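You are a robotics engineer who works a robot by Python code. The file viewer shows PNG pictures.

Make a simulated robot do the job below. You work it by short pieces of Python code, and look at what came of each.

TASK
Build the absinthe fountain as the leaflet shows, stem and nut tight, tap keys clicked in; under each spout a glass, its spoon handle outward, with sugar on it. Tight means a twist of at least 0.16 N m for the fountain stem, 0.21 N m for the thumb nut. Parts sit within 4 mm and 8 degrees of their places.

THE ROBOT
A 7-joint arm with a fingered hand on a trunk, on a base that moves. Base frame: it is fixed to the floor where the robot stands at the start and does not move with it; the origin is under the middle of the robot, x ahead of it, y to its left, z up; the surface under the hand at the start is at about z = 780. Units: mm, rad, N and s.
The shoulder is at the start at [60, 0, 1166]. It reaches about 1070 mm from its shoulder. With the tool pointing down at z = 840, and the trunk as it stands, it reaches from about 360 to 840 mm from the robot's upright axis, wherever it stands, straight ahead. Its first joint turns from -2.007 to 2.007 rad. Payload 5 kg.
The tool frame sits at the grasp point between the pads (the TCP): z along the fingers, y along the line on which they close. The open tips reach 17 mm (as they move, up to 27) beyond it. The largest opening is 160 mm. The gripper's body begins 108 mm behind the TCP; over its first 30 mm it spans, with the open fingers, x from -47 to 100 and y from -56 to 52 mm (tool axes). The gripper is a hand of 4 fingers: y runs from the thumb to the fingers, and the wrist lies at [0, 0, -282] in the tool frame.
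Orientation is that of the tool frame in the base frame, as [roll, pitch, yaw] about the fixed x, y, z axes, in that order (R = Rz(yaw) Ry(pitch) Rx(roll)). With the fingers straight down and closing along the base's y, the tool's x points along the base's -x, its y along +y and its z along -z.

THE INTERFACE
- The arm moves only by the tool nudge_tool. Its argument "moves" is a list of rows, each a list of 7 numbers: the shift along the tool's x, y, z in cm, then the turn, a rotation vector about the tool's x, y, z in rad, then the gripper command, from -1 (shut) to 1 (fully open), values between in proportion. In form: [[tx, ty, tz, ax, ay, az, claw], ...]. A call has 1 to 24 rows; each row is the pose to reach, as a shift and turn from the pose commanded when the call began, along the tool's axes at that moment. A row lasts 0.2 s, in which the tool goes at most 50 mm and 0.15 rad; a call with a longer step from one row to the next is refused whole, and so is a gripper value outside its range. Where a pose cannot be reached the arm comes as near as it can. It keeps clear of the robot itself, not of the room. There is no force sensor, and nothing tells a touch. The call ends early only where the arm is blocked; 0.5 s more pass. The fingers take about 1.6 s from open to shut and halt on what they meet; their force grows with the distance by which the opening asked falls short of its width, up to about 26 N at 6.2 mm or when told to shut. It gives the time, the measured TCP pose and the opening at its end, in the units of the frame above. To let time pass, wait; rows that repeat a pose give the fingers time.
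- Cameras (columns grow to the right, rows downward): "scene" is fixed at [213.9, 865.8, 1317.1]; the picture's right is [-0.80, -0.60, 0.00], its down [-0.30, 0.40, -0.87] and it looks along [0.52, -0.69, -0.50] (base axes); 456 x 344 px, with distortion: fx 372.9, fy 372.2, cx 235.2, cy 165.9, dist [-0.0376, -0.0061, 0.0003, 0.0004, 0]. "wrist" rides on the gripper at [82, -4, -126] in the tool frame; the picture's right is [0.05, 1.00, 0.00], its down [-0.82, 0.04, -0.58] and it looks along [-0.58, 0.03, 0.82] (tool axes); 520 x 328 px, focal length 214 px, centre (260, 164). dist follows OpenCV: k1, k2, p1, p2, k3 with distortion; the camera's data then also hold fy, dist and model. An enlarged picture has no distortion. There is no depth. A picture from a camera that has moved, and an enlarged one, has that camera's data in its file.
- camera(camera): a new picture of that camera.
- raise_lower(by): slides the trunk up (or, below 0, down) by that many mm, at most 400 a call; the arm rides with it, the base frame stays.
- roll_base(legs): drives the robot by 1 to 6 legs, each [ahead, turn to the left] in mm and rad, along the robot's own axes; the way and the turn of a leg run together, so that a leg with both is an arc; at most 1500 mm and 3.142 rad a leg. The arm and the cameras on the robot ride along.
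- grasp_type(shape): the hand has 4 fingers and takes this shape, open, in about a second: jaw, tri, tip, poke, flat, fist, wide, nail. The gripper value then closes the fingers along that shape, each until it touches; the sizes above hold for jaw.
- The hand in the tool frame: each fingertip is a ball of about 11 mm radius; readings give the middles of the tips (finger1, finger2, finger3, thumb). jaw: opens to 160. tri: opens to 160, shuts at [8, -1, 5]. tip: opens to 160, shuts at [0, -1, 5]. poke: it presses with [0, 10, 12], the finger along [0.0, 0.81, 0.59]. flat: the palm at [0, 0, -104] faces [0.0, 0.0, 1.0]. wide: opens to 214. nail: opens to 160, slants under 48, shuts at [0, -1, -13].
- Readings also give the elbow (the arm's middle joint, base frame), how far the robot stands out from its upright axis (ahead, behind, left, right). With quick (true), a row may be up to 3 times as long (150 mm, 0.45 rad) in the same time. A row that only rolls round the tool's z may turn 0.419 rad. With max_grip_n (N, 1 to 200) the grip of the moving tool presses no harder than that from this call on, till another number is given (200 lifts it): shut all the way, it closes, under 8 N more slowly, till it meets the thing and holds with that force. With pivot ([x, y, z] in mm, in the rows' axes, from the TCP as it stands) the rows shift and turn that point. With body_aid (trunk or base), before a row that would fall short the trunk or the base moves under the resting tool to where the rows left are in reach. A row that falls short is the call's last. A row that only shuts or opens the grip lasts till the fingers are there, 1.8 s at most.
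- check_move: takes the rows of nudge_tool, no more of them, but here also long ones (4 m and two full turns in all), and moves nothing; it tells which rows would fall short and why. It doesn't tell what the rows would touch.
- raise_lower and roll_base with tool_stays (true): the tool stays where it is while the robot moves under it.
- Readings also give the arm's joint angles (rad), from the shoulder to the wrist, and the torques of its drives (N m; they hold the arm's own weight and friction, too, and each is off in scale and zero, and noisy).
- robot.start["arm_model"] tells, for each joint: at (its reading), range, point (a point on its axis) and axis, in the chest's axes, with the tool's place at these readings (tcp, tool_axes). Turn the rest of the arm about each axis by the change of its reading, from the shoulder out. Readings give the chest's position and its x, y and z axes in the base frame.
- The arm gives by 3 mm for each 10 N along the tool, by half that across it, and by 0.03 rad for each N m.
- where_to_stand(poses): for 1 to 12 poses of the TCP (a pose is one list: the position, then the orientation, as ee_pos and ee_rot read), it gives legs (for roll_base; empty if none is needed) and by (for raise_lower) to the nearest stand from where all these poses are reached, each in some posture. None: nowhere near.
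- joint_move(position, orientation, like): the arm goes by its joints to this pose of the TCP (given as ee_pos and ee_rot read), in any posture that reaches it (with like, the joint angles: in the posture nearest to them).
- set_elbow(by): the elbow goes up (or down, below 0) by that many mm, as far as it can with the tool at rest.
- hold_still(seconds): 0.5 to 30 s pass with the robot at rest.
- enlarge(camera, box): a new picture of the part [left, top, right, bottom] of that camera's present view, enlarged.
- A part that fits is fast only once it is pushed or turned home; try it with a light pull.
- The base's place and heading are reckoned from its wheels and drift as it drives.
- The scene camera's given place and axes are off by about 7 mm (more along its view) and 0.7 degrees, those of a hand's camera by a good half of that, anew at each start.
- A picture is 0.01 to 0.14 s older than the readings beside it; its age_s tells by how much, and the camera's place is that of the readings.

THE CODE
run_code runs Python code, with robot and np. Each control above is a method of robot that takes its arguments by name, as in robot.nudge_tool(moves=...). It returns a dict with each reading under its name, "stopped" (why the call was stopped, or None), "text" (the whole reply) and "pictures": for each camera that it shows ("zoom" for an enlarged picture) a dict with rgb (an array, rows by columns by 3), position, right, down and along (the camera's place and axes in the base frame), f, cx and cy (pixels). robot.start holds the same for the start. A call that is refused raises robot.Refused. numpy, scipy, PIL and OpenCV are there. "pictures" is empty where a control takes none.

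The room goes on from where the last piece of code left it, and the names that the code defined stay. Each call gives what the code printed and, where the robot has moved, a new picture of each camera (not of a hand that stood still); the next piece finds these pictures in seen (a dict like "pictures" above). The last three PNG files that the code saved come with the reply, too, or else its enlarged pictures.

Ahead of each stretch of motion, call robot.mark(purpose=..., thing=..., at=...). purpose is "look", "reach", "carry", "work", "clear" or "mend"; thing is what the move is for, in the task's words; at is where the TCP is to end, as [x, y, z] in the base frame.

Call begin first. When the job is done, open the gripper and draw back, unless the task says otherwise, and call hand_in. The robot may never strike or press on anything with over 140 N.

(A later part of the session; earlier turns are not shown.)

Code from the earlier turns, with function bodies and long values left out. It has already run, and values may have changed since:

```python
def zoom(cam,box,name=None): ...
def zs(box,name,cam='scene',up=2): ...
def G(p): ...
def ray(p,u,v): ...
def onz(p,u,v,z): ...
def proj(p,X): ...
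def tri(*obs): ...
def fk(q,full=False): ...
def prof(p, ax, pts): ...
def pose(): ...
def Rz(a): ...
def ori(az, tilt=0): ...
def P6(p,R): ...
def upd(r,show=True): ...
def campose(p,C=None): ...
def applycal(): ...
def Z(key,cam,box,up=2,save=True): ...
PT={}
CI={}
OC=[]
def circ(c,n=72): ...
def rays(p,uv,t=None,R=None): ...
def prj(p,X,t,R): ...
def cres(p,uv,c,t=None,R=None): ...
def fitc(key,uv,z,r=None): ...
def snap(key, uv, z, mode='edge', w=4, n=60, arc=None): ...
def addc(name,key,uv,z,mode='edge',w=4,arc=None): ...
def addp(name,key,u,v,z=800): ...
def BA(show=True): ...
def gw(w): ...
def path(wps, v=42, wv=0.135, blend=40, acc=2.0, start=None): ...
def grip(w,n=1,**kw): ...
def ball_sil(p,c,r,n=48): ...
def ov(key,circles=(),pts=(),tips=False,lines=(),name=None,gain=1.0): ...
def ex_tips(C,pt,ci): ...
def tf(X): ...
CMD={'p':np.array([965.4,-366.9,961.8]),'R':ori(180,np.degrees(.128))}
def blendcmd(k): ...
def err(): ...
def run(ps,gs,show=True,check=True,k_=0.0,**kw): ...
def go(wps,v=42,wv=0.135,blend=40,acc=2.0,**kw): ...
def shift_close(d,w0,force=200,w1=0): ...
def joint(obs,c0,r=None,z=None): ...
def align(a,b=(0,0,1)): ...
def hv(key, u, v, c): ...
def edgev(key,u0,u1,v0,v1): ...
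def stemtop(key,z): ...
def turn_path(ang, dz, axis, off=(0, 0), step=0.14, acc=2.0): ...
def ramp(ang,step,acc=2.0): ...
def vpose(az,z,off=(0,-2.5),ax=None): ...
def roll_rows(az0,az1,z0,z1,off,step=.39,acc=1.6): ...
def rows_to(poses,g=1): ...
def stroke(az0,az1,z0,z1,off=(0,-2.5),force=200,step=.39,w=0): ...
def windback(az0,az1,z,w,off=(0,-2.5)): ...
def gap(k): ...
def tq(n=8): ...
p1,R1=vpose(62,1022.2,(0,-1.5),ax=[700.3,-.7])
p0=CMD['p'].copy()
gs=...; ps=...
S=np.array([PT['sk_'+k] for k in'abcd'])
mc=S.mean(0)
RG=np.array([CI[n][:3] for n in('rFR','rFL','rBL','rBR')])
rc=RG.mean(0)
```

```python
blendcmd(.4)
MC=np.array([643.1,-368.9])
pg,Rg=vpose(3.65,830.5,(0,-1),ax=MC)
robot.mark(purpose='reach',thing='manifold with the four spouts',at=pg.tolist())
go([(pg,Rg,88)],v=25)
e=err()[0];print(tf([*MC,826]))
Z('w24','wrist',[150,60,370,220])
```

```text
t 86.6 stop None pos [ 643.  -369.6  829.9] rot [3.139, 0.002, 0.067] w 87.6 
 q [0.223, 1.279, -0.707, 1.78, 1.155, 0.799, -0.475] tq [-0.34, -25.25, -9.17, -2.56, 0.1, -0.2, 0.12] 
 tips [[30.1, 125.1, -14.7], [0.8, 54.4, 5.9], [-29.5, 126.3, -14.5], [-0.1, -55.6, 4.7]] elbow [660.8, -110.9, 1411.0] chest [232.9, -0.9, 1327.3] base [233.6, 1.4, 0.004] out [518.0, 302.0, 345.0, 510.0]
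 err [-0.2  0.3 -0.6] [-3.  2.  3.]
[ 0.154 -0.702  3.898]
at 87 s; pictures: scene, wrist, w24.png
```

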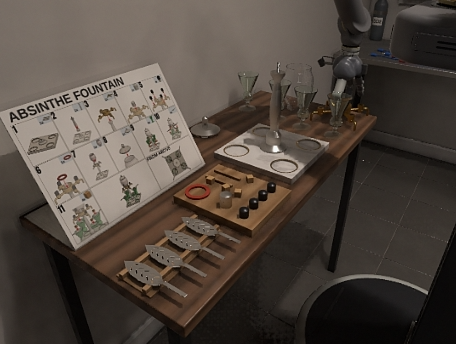

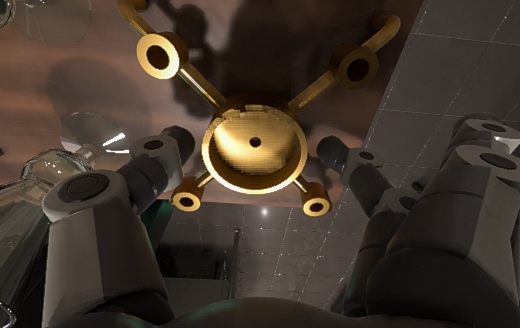

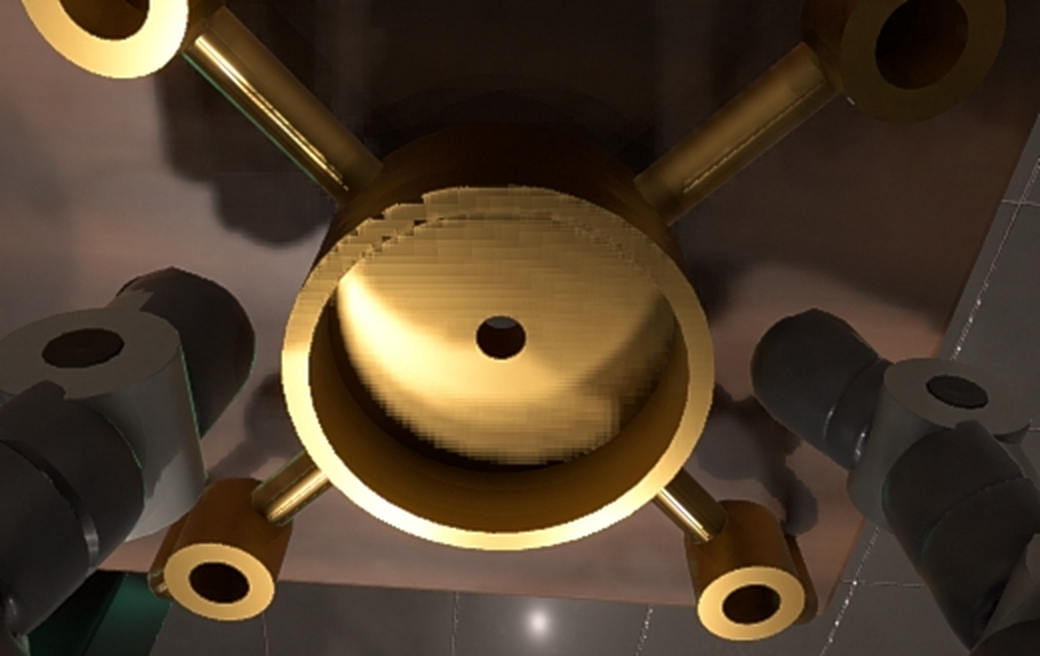

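```python
grip(0,max_grip_n=200)
Z('w25','wrist',[130,20,390,230])
```

```text
t 88.3 stop None pos [ 643.1 -369.5  829.7] rot [3.137, 0.0, 0.067] w 63.3 
 q [0.222, 1.279, -0.707, 1.782, 1.161, 0.796, -0.476] tq [0.14, -25.39, -9.81, -3.29, 0.15, -0.26, 0.14] 
 tips [[29.7, 112.7, -5.2], [0.2, 41.1, 6.5], [-29.7, 113.4, -6.0], [0.1, -45.2, 3.5]] elbow [660.8, -110.9, 1411.0] chest [232.8, -1.0, 1327.3] base [233.6, 1.4, 0.004] out [518.0, 302.0, 345.0, 498.0]
at 88 s; pictures: scene, wrist, w25.png
```

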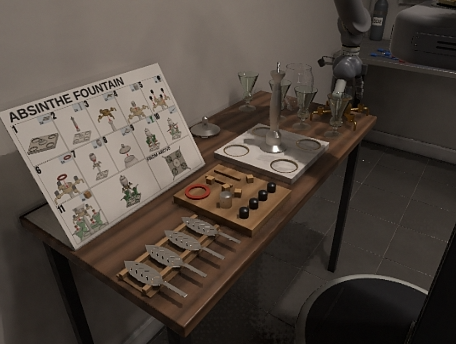

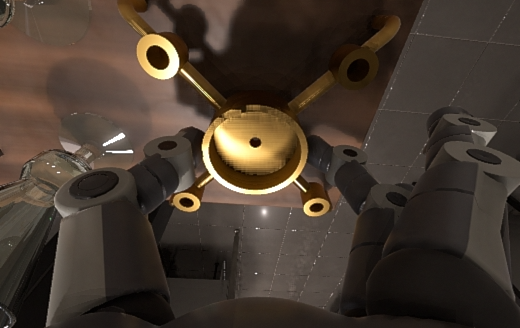

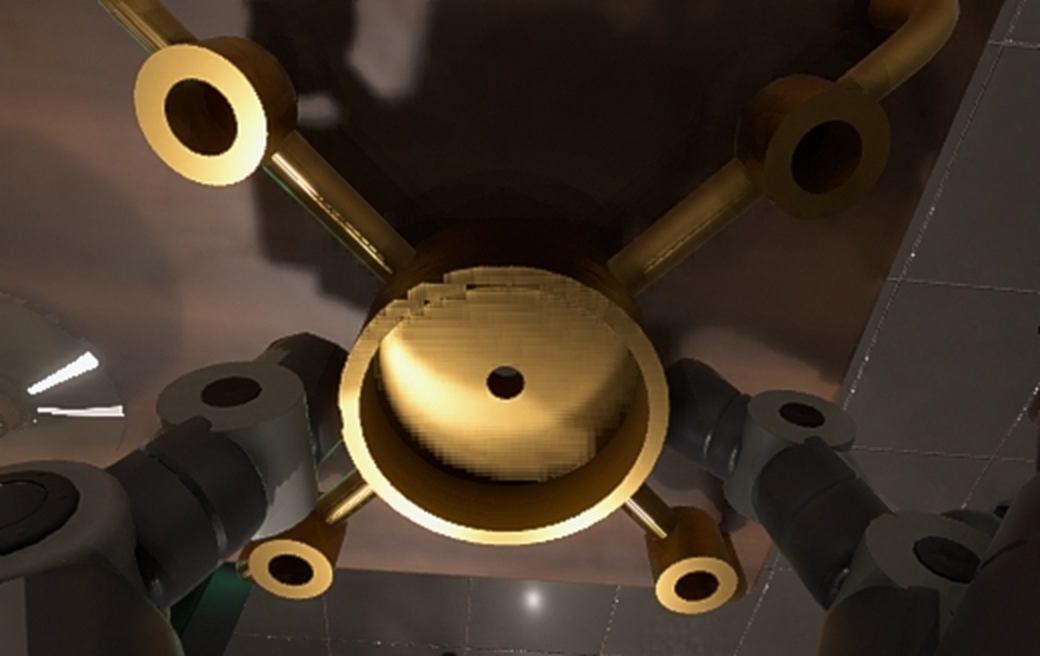

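```python
pm,Rm=pose();m_t=Rm.T@(np.array([*MC,816.7])-pm);print(m_t)
AX=np.array([700.2,-0.4])
Rn=ori(3.65-1.88);pn=np.array([*AX,1066])-Rn@m_t;print(pn)
robot.mark(purpose='carry',thing='manifold with the four spouts',at=pn.tolist())
p0=CMD['p'].copy()
go([(p0+[0,0,170],CMD['R']),([pn[0]-18,-130,1095],Rn),([pn[0],pn[1],1097],Rn),(pn,Rn)],v=38,blend=50,acc=3)
Z('w26','wrist',[130,20,390,230]);Z('s26','scene',[235,15,325,83]);Z('w26h','wrist',[225,120,285,165])
```

```text
[ 0.04  -0.658 12.997]
[ 700.18    -1.059 1078.997]
t 92.3 stop None pos [ 700.3   -1.5 1078.3] rot [-3.14, 0.004, 0.035] w 63.0 
 q [-1.026, 0.775, -1.222, 2.244, 0.733, 1.04, 0.391] tq [0.93, -16.26, -9.99, -6.5, 0.07, -0.19, 0.11] 
 tips [[30.3, 95.3, 4.9], [0.2, 41.1, 6.5], [-30.3, 94.7, 5.6], [0.1, -45.2, 3.5]] elbow [466.9, 220.3, 1593.6] chest [232.6, -0.9, 1326.2] base [233.6, 1.4, 0.004] out [575.0, 302.0, 345.0, 345.0]
 err [ 0.1 -0.4 -0.7] [1. 4. 4.]
at 92 s; pictures: scene, wrist, w26.png, s26.png, w26h.png
```

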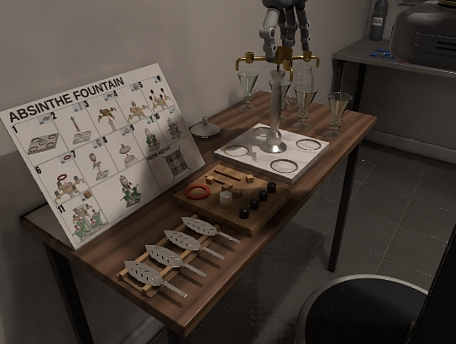

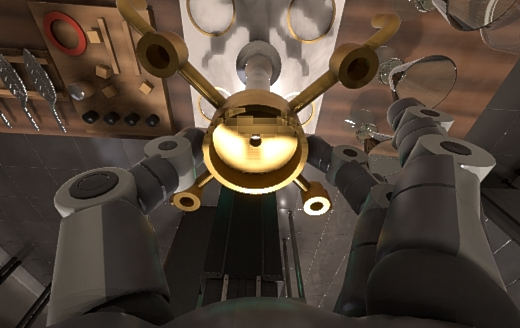

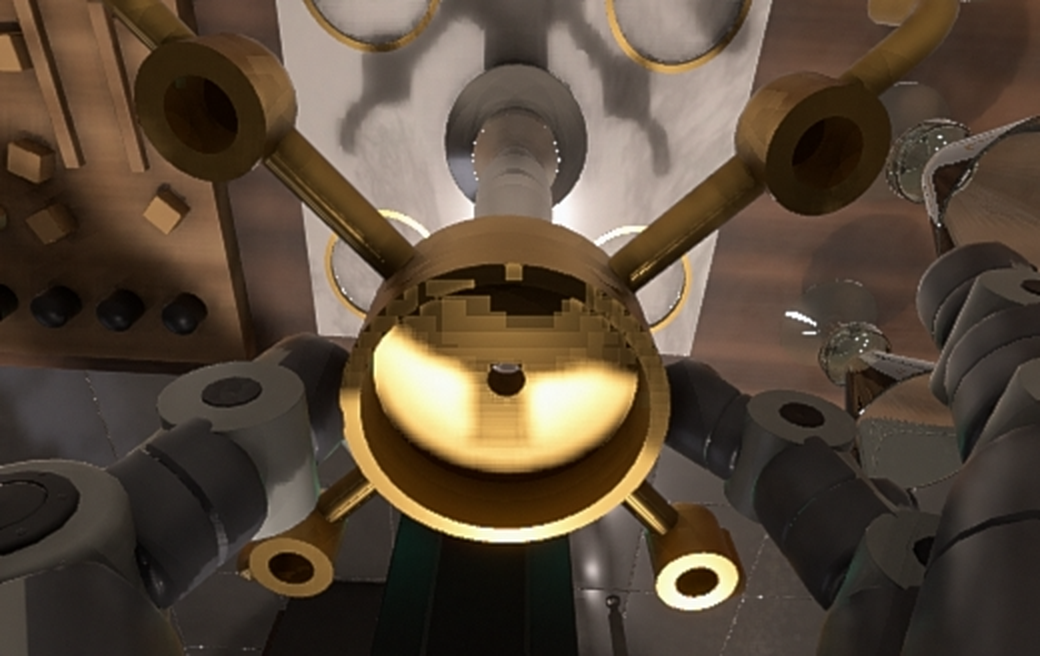

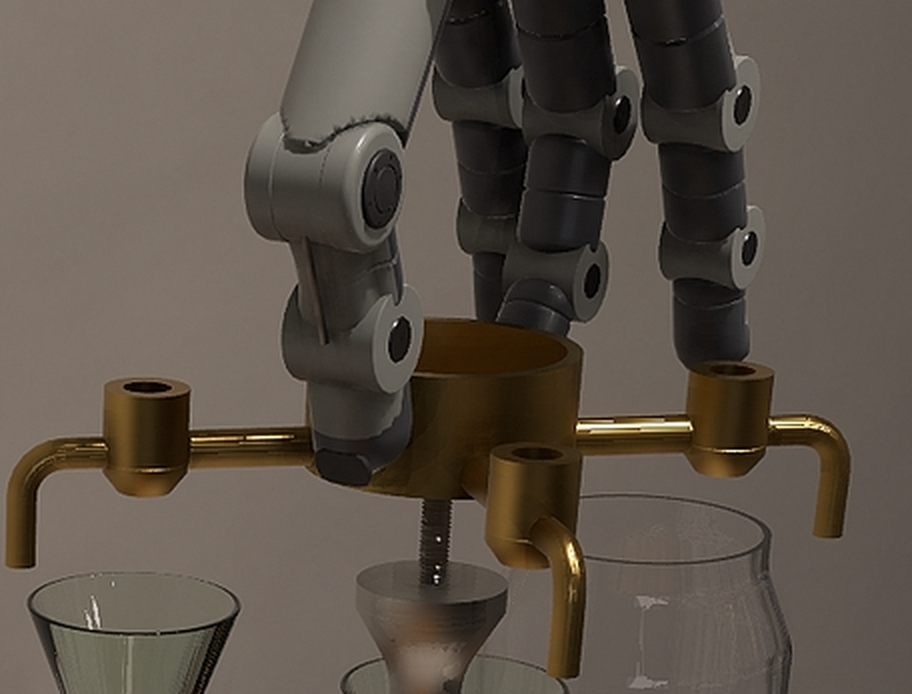

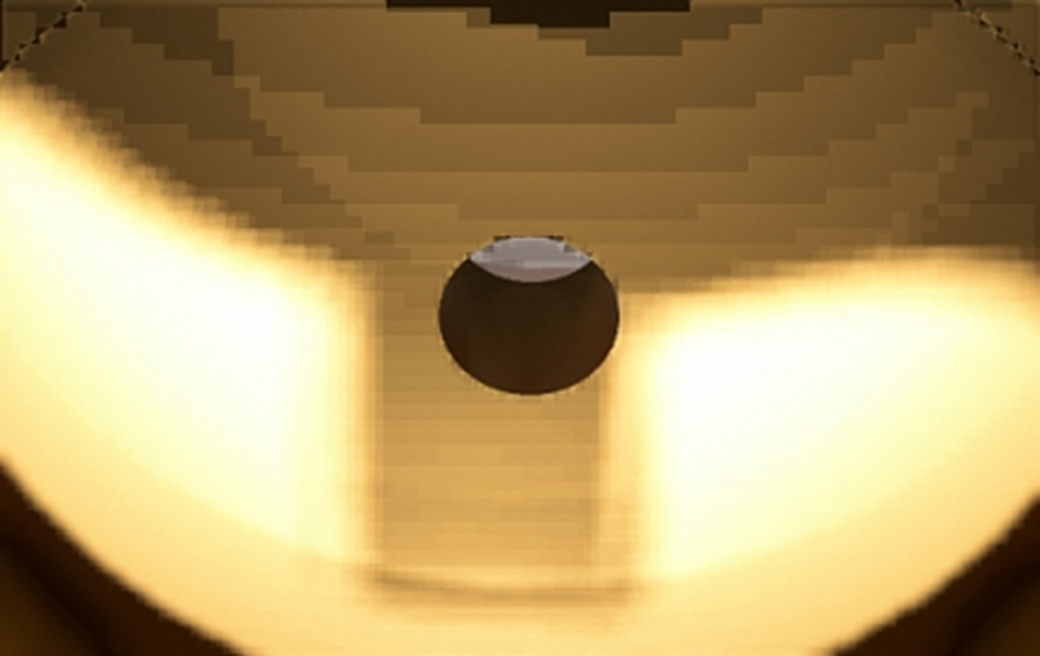

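```python
pm,Rm=pose()
sk=[]
for uv,sv in [((200,115),(147,387)),((827,156),None),((290,568),(540,453)),((697,583),(733,370))]:
    X=onz('w26',*uv,pm[2]-3.1);sk.append(X)
    print(X,tri(('w26',*uv),('s26',*sv)) if sv else '')
sk=np.array(sk);c=sk.mean(0);print('centre',c,np.degrees(np.arctan2(*(sk-c)[:,[1,0]].T))%90,np.linalg.norm((sk-c)[:,:2],axis=1))
print('hole',fitc('w26h',snap('w26h',[(440,315),(530,237),(619,315),(530,395)],1065.3)[0],1065.3))
print('stud lateral',hv('s26',436,505,AX)[0],hv('s26',432,580,AX)[0],'flange',(hv('s26',356,590,AX)[0]+hv('s26',508,596,AX)[0])/2)
print('cup right edge',hv('s26',579,420,AX)[0]-35.15,hv('s26',583,355,AX)[0]-35.15,'sockets',[hv('s26',*sv,X)[0] for sv,X in zip([(147,387),(540,453),(733,370)],sk[[0,2,3]])])
for n in ['rBR','rBL']: print(snap('w26',CI[n],CI[n][2],'gold',10)[1],CI[n])
```

```text
[ 753.758   58.77  1075.2  ] (array([ 753.6,   57.3, 1077.7]), [0.8, 0.8])
[ 757.122  -53.732 1075.2  ] 
[ 641.077   55.43  1075.2  ] (array([ 642. ,   54.4, 1077.2]), [0.9, 0.9])
[ 645.412  -57.284 1075.2  ] (array([ 646. ,  -57. , 1075.9]), [0.1, 0.1])
centre [ 699.342    0.796 1075.2  ] [46.813 46.658 46.842 47.122] [79.511 79.447 79.873 79.258]
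hole [ 699.516    0.477 1065.3      4.651]
stud lateral 0.5122575909014605 0.7089343311435795 flange 0.8860524860168155
cup right edge 0.5570648799706817 0.22661170813438503 sockets [1.6834334282132475, 0.4746887101677395, -0.5357030579860121]
[781.06  -75.203 798.927  35.819] [780.327 -75.782 798.927  35.603]
[775.517  79.807 799.017  35.18 ] [775.44   80.008 799.017  35.497]
at 92 s; pictures: none, as the robot has not moved
```

```python
p0=CMD['p'].copy();R=CMD['R']
robot.mark(purpose='carry',thing='manifold with the four spouts',at=[700,-2,1046])
run([(p0+[.3,-.9,-dz],R) for dz in(1.5,4,7,10,12)],[-1]*5)
Z('w27h','wrist',[225,120,285,165]);Z('s27','scene',[235,15,325,83])
```

```text
t 93.8 stop None pos [ 699.8   -1.8 1067.1] rot [-3.138, 0.004, 0.035] w 63.0 
 q [-1.0, 0.789, -1.19, 2.248, 0.77, 1.019, 0.372] tq [-0.1, -15.6, -9.43, -6.41, 0.06, -0.2, -0.02] 
 tips [[30.3, 95.3, 4.9], [0.2, 41.1, 6.5], [-30.3, 94.7, 5.6], [0.1, -45.2, 3.5]] elbow [479.4, 218.1, 1590.3] chest [232.6, -0.6, 1326.2] base [233.6, 1.4, 0.004] out [575.0, 302.0, 345.0, 345.0]
 err [-0.7  0.2  0.1] [3. 4. 4.]
at 94 s; pictures: scene, wrist, w27h.png, s27.png
```

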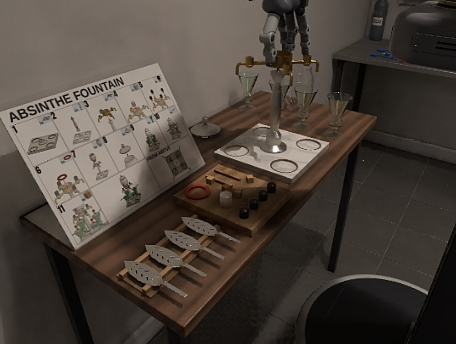

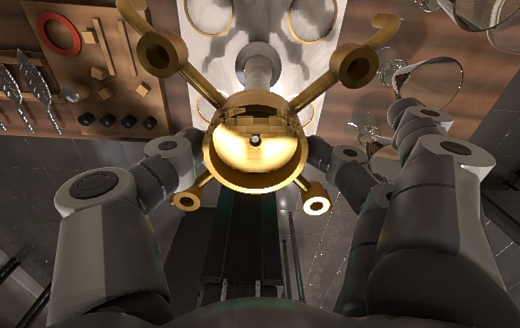

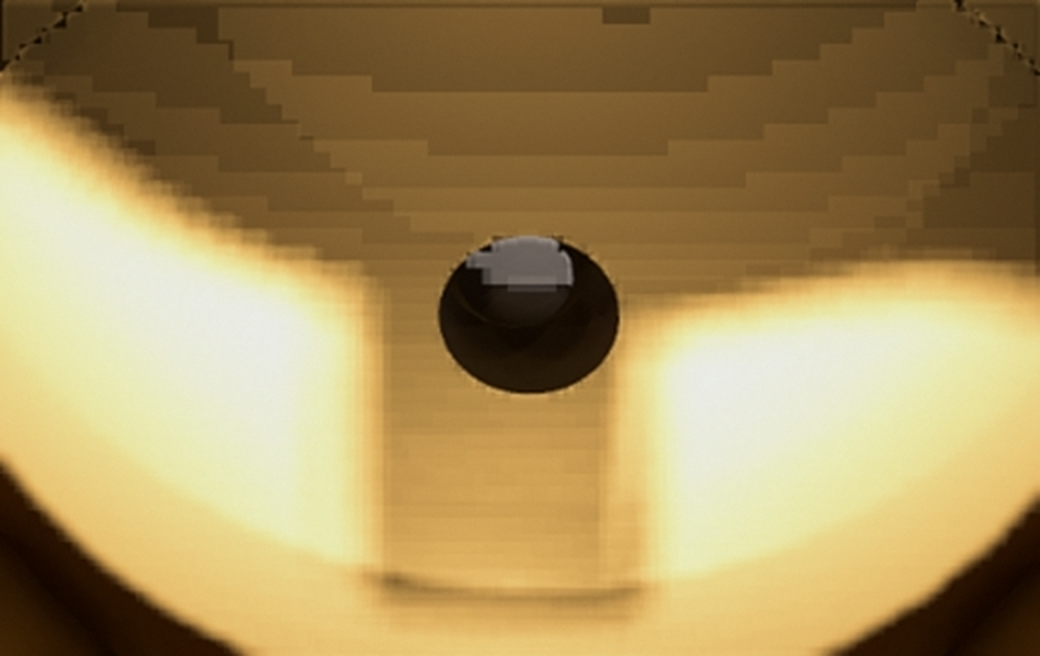

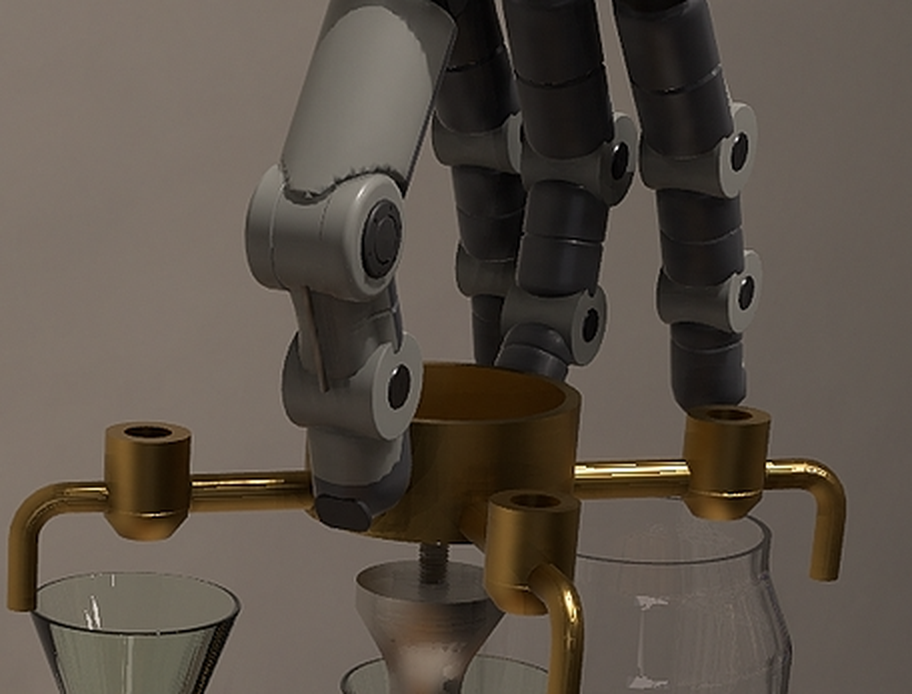

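```python
p0=CMD['p'].copy();R=CMD['R']
run([(p0+[0,-.3,-dz],R) for dz in(3,8,13,17,19.5,21)],[-1]*6)
Z('w28','wrist',[130,20,390,230]);Z('s28','scene',[235,25,325,93])
pm,Rm=pose()
sk=np.array([onz('w28',*uv,1044.7) for uv in [(200,115),(827,156),(290,568),(697,583)]]);c=sk.mean(0);print('centre',c,np.degrees(np.arctan2(*(sk-c)[:,[1,0]].T))%90,np.linalg.norm((sk-c)[:,:2],axis=1))
```

```text
t 95.1 stop None pos [ 701.1   -1.6 1048.4] rot [-3.141, 0.005, 0.026] w 63.0 
 q [-0.967, 0.822, -1.14, 2.246, 0.831, 0.991, 0.356] tq [-0.34, -15.6, -8.67, -6.31, 0.04, -0.25, 0.23] 
 tips [[30.3, 95.3, 4.9], [0.2, 41.1, 6.5], [-30.3, 94.7, 5.6], [0.1, -45.2, 3.5]] elbow [490.2, 221.5, 1579.1] chest [232.2, -0.5, 1326.3] base [233.6, 1.4, 0.004] out [575.0, 302.0, 345.0, 345.0]
 err [0.6 0.7 2.4] [ 0.  5. -5.]
centre [ 700.704   -0.03  1044.7  ] [46.463 46.278 46.522 46.808] [78.67  78.635 79.106 78.335]
at 95 s; pictures: scene, wrist, w28.png, s28.png
```

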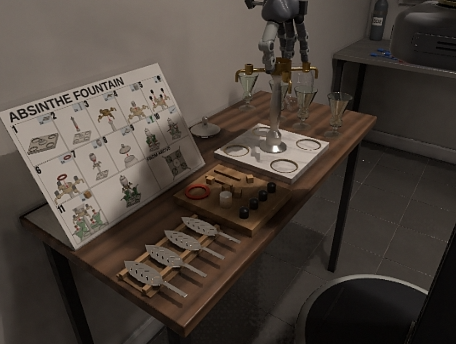

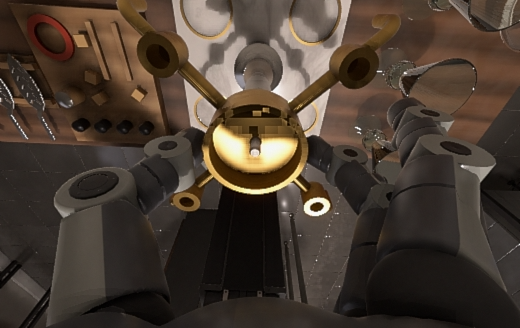

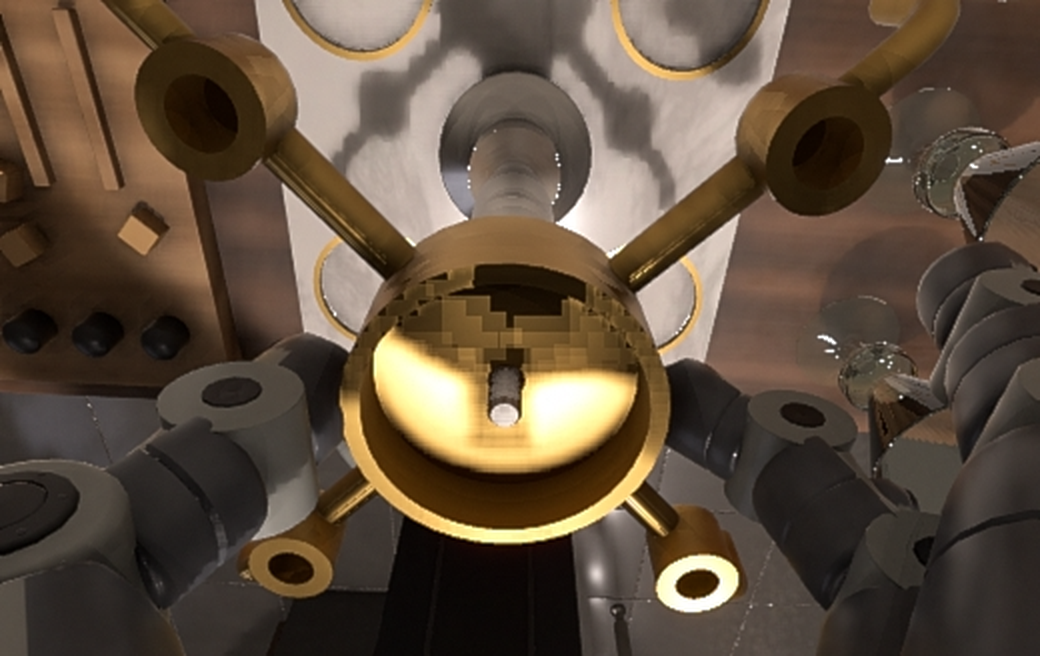

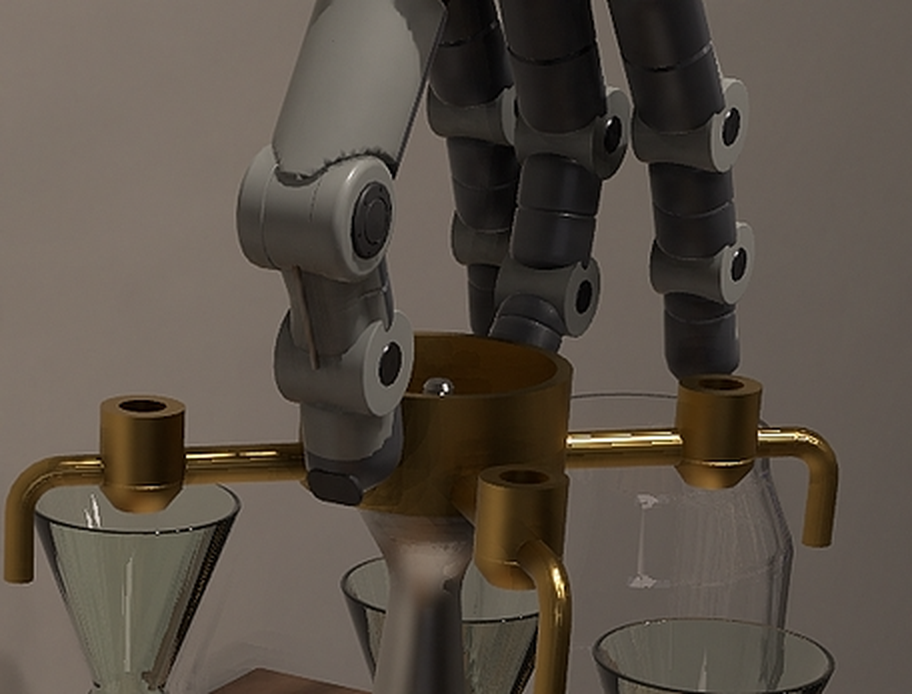

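```python
Z('s_nut','scene',[210,180,250,212]);Z('w28t','wrist',[0,10,170,140]);
print(PT['tBR'],PT['tFR'],PT['tBL'])
```

```text
[763.513 176.981 801.171] [546.105 171.425 801.333] [758.89  358.034 800.   ]
at 95 s; pictures: s_nut.png, w28t.png
```

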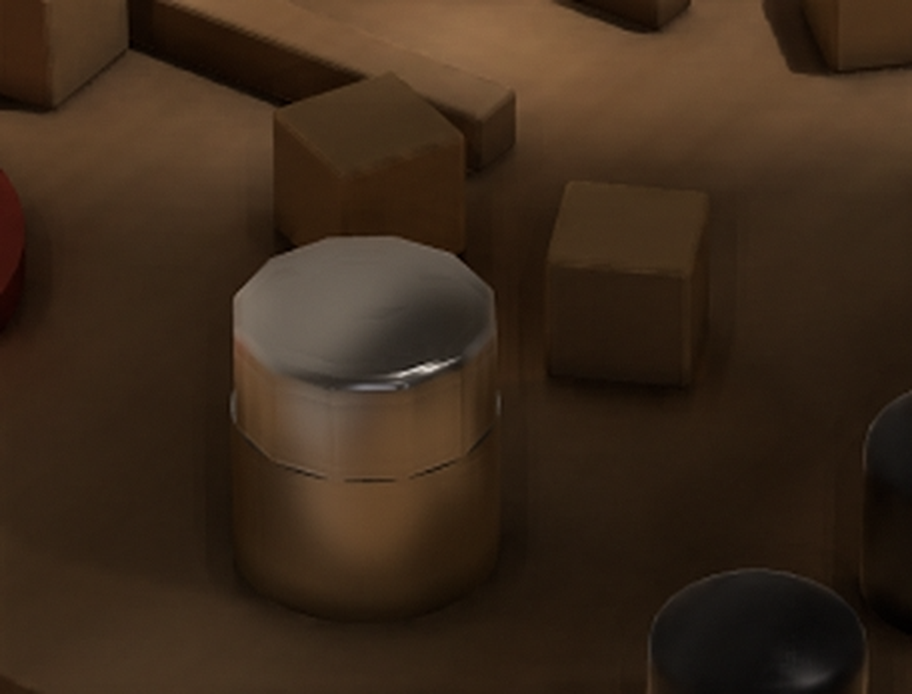

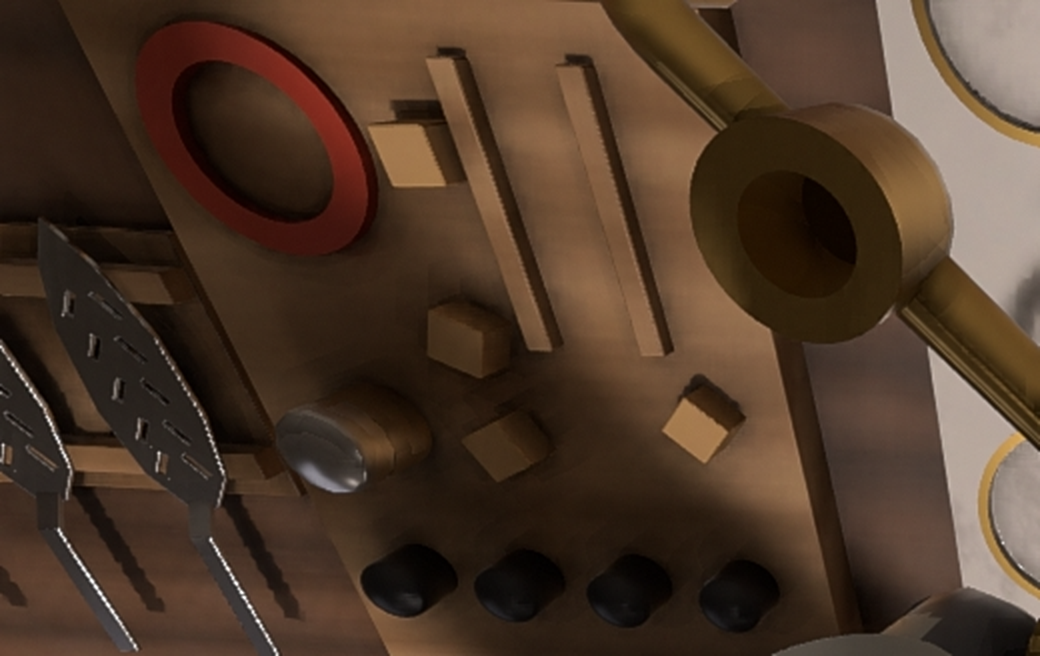

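```python
nt=tri(('s_nut',365,312),('w28t',322,447),('w_tray',955,415));print('nut top',nt)
nb=fitc('s_nut',[(233,545),(250,585),(300,612),(365,622),(430,612),(480,585),(497,550)],801.3);print('nut bottom',nb)
print(prof('s_nut',nb[:2],[(233,312),(496,312),(231,405),(500,405),(233,545),(497,548)]))
for i,(s,w) in enumerate(zip([(757,215),(686,280),(611,348),(530,421)],[(731,602),(620,597),(508,592),(394,586)])): print('key',i,tri(('s_tray',*s),('w28t',*w)))
for i,pts in enumerate([[(720,265),(735,283),(757,288),(780,283),(795,265)],[(647,330),(662,349),(686,355),(710,349),(725,330)],[(570,400),(586,420),(611,426),(636,420),(651,400)],[(488,476),(504,497),(530,503),(556,497),(571,476)]]):
    c=fitc('s_tray',pts,801.3);print('keyb',c)
print(prof('s_tray',c[:2],[(530,400),(488,425),(571,425)]))
```

```text
nut top (array([636.3, 313.4, 830.3]), [1.3, 2.0, 2.0])
nut bottom [634.685 313.697 801.3    13.934]
[(13.4, 831.0), (-13.7, 830.7), (13.8, 819.3), (-14.1, 818.9), (13.9, 801.4), (-13.8, 800.6)]
key 0 (array([585.4, 199.7, 817.5]), [0.8, 0.8])
key 1 (array([584.1, 239.6, 817.3]), [0.7, 0.7])
key 2 (array([582.8, 279.5, 817.4]), [0.8, 0.8])
key 3 (array([581.7, 319.5, 817.6]), [0.9, 0.9])
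keyb [582.672 200.643 801.3    10.961]
keyb [581.744 240.737 801.3    11.033]
keyb [580.656 280.667 801.3    11.063]
keyb [579.242 321.138 801.3    10.944]
[(0.3, 826.3), (11.1, 818.1), (-10.5, 818.7)]
at 95 s; pictures: none, as the robot has not moved
```

```python
NUT=np.array([635.2,313.6])
robot.mark(purpose='clear',thing='manifold with the four spouts',at=[700,0,1095])
p0=CMD['p'].copy();R=CMD['R']
run([(p0+[0,0,1.5],R),(p0+[0,0,1.5],R),(p0+[0,0,10],R)],[gw(74),gw(90),gw(90)],show=False)
pn,Rn=vpose(135,885,(0,-1.5),ax=NUT)
robot.mark(purpose='reach',thing='thumb nut',at=pn.tolist())
go([(p0+[0,0,55],R,90),([660,250,1080],ori(95),60),([pn[0],pn[1],980],ori(128),48),(pn,Rn,46)],blend=45)
Z('w29','wrist',[170,40,350,180]);Z('s29','scene',[235,25,325,93]);Z('w29a','wrist',[60,0,460,252])
```

```text
t 101.7 stop None pos [638.8 315.4 887.3] rot [-3.137, -0.004, 2.356] w 45.3 
 q [-1.035, 0.934, -0.332, 1.981, 0.712, 0.424, -0.845] tq [-0.31, -22.96, -3.33, -4.86, 0.15, -0.09, 0.01] 
 tips [[30.3, 123.1, -12.9], [-0.2, 32.9, 7.9], [-29.9, 125.5, -15.2], [-0.3, -35.5, 3.5]] elbow [474.7, 277.2, 1526.4] chest [232.7, -2.3, 1326.2] base [233.6, 1.4, 0.004] out [532.0, 302.0, 442.0, 345.0]
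 err [2.5 0.7 2.3] [-0.  6. -0.]
at 102 s; pictures: scene, wrist, w29.png, s29.png, w29a.png
```

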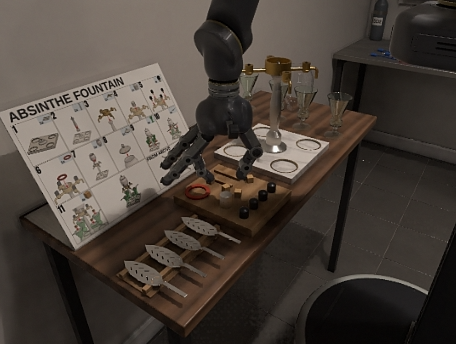

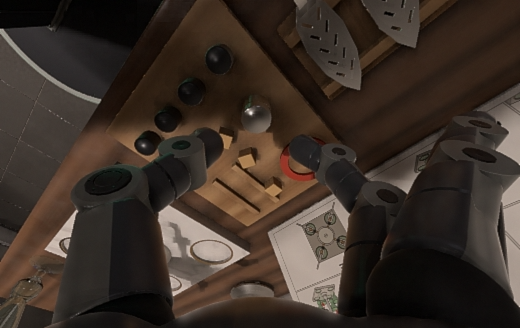

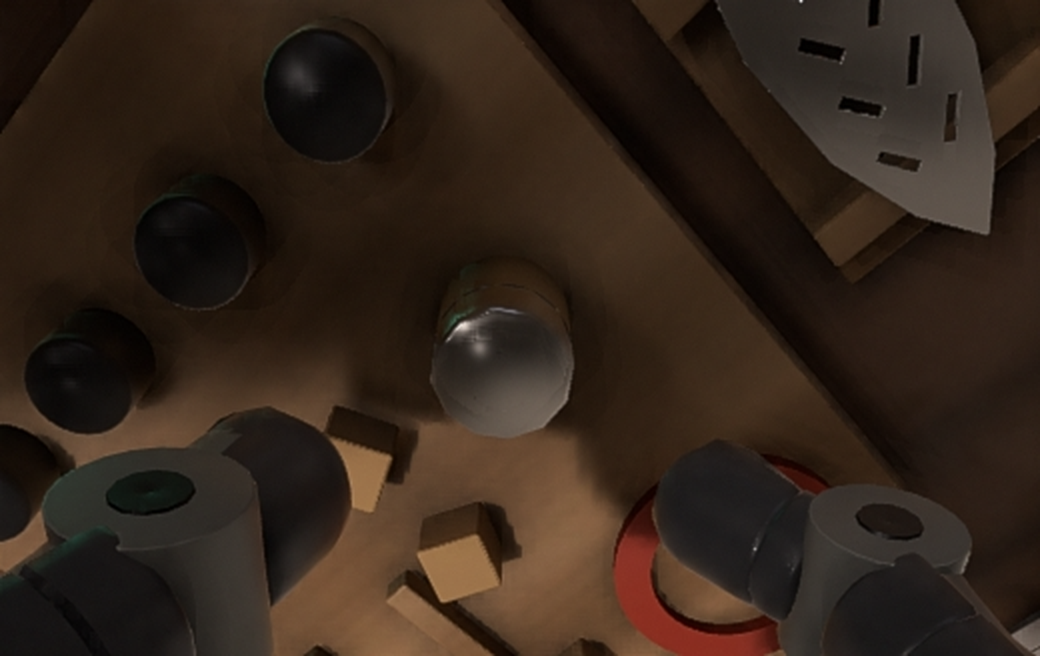

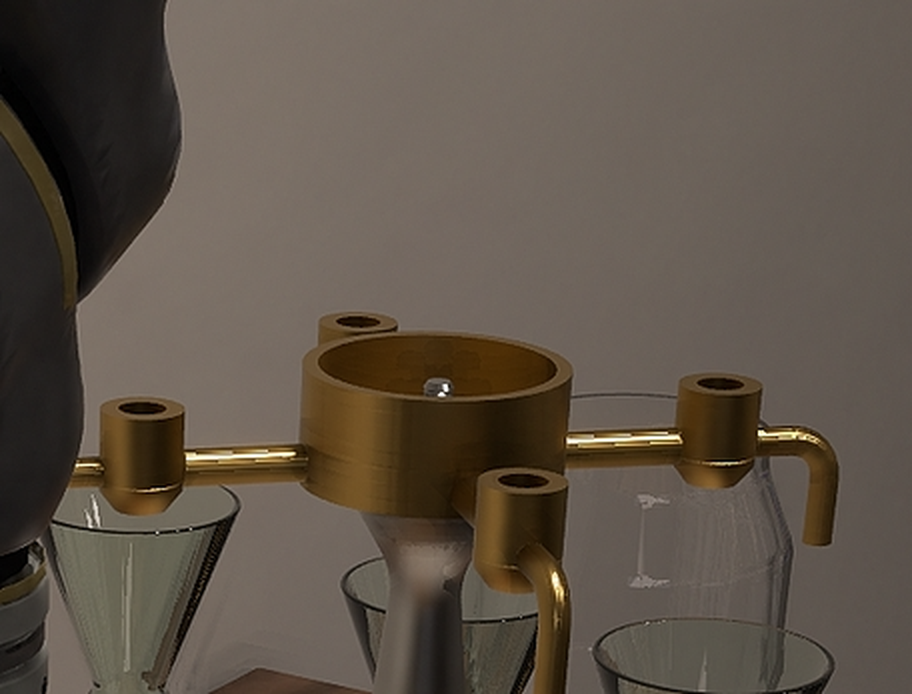

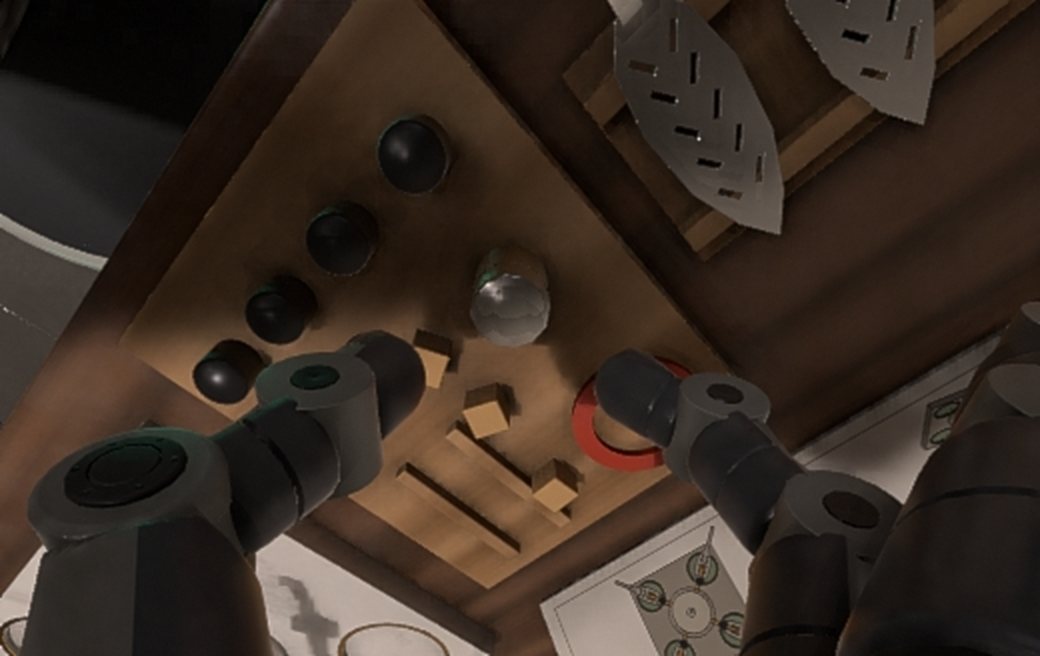

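```python
pts=[(508,437),(471,431),(443,407),(430,372),(440,336),(463,312),(500,307),(537,314),(563,340),(574,377),(566,412),(541,432)]
c=fitc('w29',pts,831.2);print(c,[round(float(np.degrees(np.arctan2(*(onz('w29',*q,831.2)[:2]-c[:2])[::-1]))%30)) for q in pts])
print(tri(('s_nut',365,312),('w29',502,372)))
addp('tBR','w29a',493,587);addp('tFR','w29a',121,342)
for k,uv in enumerate([(219,376),(274,313),(339,241),(411,156)]): print(onz('w29a',*uv,820.5))
cup=fitc('s29',snap('s29',[(302,367),(436,332),(572,365),(436,401),(360,394),(520,391)],1053,'edge',3)[0],1053,r=35.1);print('cup by scene',cup,prof('s29',AX,[(302,368),(572,365),(437,379)]))
```

```text
[636.935 312.633 831.2    13.859] [22, 20, 18, 16, 14, 18, 19, 19, 19, 16, 16, 20]
(array([636.7, 311.9, 828.9]), [0.7, 0.7])
[582.767 204.571 820.5  ]
[582.075 243.987 820.5  ]
[581.886 283.274 820.5  ]
[580.698 321.608 820.5  ]
cup by scene [ 701.566   -2.704 1053.629   35.1  ] [(34.9, 1052.6), (-34.7, 1055.8), (-0.3, 1050.6)]
at 102 s; pictures: none, as the robot has not moved
```

```python
blendcmd(.8)
NUT=np.array([636.7,312.6])
pg,Rg=vpose(153,830.3,(0,-1.5),ax=NUT)
robot.mark(purpose='reach',thing='thumb nut',at=pg.tolist())
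go([(pg+[0,0,20],Rg,42),(pg,Rg,42)],v=20)
print(tf([*NUT,831.2]))
Z('w30','wrist',[195,100,325,190])
```

```text
t 103.4 stop None pos [636.2 314.5 830.4] rot [-3.14, 0.005, 2.671] w 41.1 
 q [-0.915, 1.047, -0.187, 1.918, 0.642, 0.281, -1.049] tq [0.36, -25.48, -2.4, -3.72, 0.07, -0.11, 0.07] 
 tips [[30.5, 120.3, -11.2], [0.3, 30.6, 7.1], [-29.9, 125.5, -15.2], [0.6, -33.9, 4.1]] elbow [515.9, 275.0, 1482.2] chest [232.5, -2.0, 1326.2] base [233.6, 1.4, 0.004] out [502.0, 302.0, 454.0, 345.0]
 err [-1.2  0.6  0.1] [-4. -4.  1.]
[-1.311 -1.468 -0.791]
at 103 s; pictures: scene, wrist, w30.png
```

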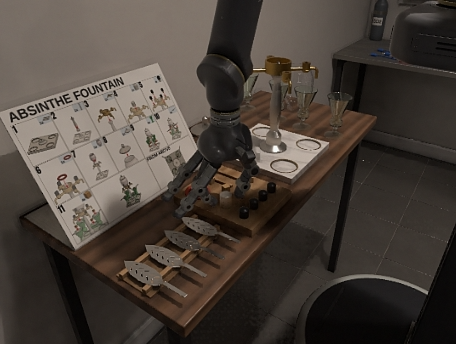

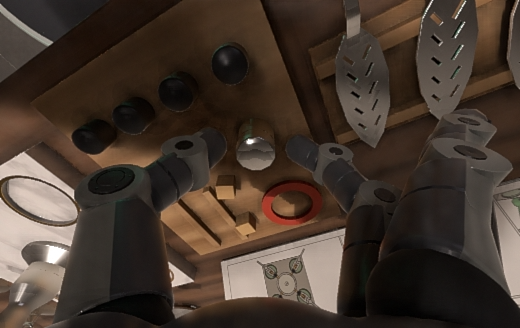

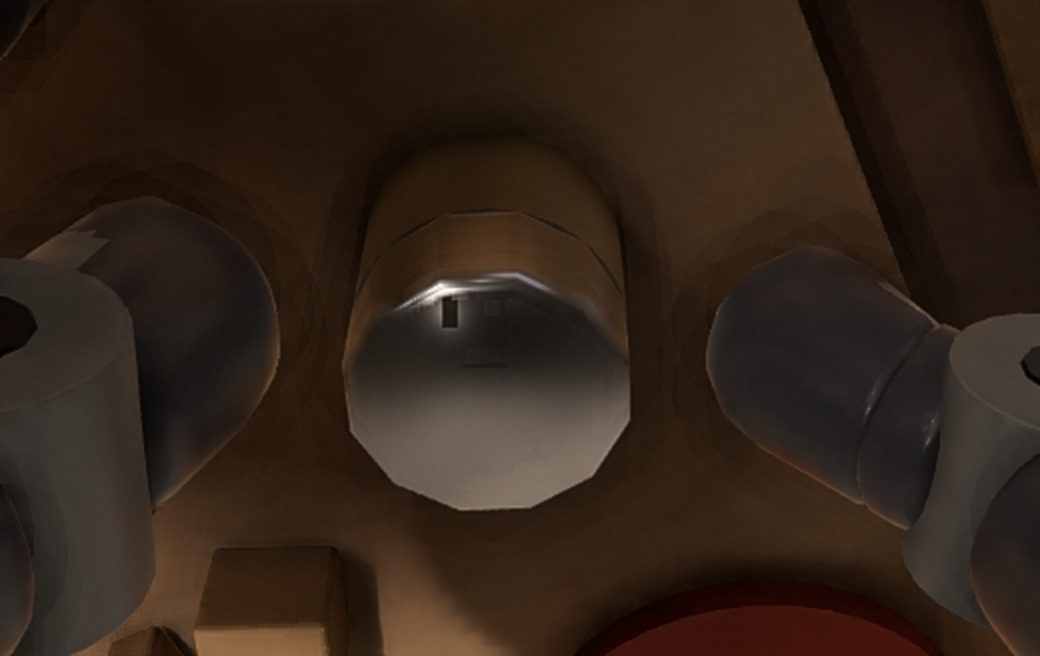

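```python
NP=[(459,509),(530,508),(594,474),(630,416),(628,357),(351,423),(344,365),(393,478)]
c=fitc('w30',NP,831.2);print(c,tf(c),fitc('w30',NP,831,r=14.0))
pm,Rm=pose();d=Rm@((tf(c)-[0,-1.7,0])*[1,1,0]);print(d)
shift_close(d,36)
Z('w31','wrist',[195,100,325,190]);Z('s31','scene',[195,160,265,213])
```

```text
[636.62  312.722 831.2    13.795] [-1.185 -1.395 -0.792] [637.696 312.194 829.354  14.   ]
[ 1.194 -0.266  0.005]
t 105.1 stop None pos [635.6 313.8 829.3] rot [-3.14, 0.005, 2.671] w 24.0 
 q [-0.918, 1.051, -0.194, 1.916, 0.665, 0.284, -1.072] tq [0.02, -25.44, -3.27, -4.03, 0.04, -0.14, 0.07] 
 tips [[30.5, 109.7, -2.4], [0.5, 20.8, 5.5], [-30.3, 108.8, -3.1], [-0.2, -23.0, 2.5]] elbow [512.0, 275.5, 1485.0] chest [233.4, -1.0, 1325.9] base [233.6, 1.4, 0.004] out [496.0, 302.0, 445.0, 345.0]
 err [-3.   0.1 -1. ] [-4. -4.  1.]
at 105 s; pictures: scene, wrist, w31.png, s31.png
```

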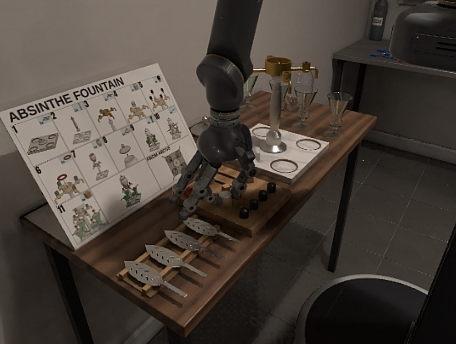

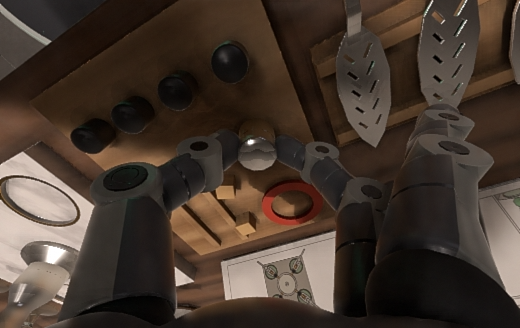

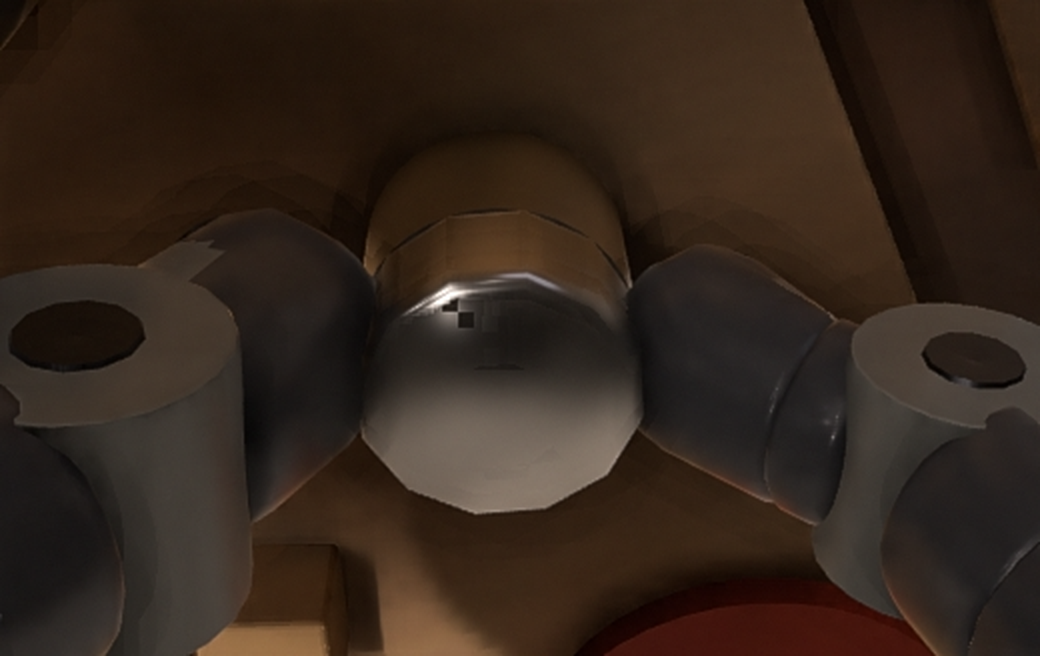

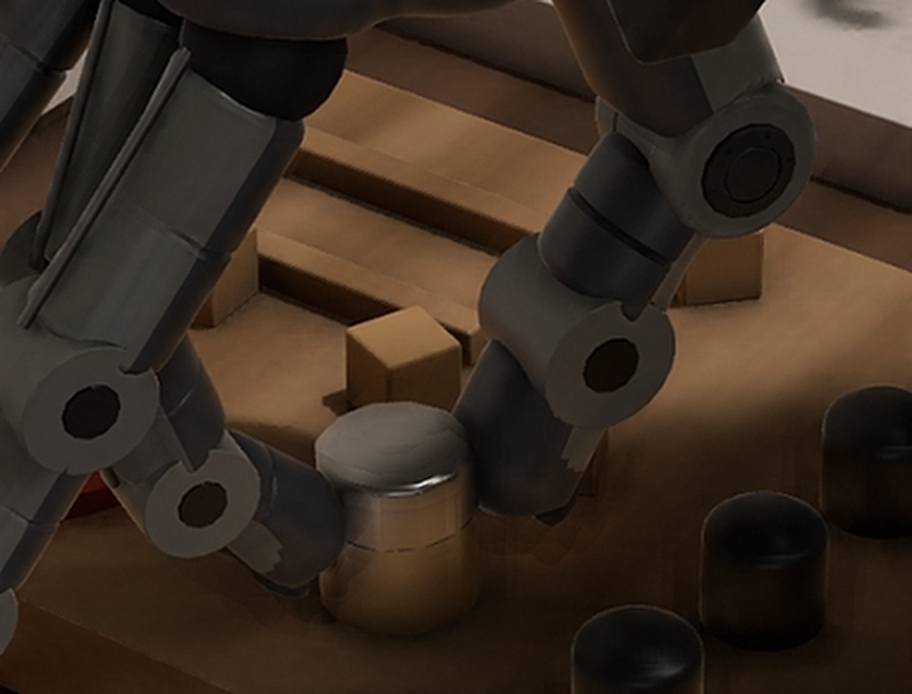

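```python
blendcmd(.6)
pm,Rm=pose()
NP=[(476,514),(548,510),(610,476),(642,417),(361,428),(408,484)]
c=fitc('w31',NP,831.2,r=13.8);n_t=tf(c);print(c,n_t,tf(fitc('w31',NP,831.2)))
AX=np.array([700.3,-0.3])
pn,Rn=vpose(228,1088,(-1.2,-.6))
robot.mark(purpose='carry',thing='thumb nut',at=pn.tolist())
p0=CMD['p'].copy()
go([(p0+[0,0,90],CMD['R']),([665,200,1105],ori(195)),([pn[0],pn[1],1108],Rn),(pn,Rn)],blend=60,acc=2.5)
Z('w32','wrist',[180,70,340,190]);Z('s32','scene',[250,35,310,80])
```

```text
[638.791 313.801 829.899  13.8  ] [-2.847  1.447 -0.587] [-2.003  1.419 -1.892]
t 108.5 stop None pos [ 697.5   -2.4 1086.3] rot [3.137, 0.002, -2.303] w 24.2 
 q [-0.298, 0.347, -0.337, 2.248, 0.045, 0.67, -2.786] tq [-0.2, -17.11, -1.96, -8.27, -0.07, -0.02, 0.15] 
 tips [[29.8, 103.5, 1.0], [0.5, 20.8, 5.5], [-29.8, 100.2, 3.3], [-0.2, -23.0, 2.5]] elbow [454.8, 33.6, 1676.2] chest [233.4, -1.1, 1326.2] base [233.6, 1.4, 0.004] out [535.0, 302.0, 345.0, 345.0]
 err [-1.6 -1.6 -1.7] [5. 2. 1.]
at 109 s; pictures: scene, wrist, w32.png, s32.png
```

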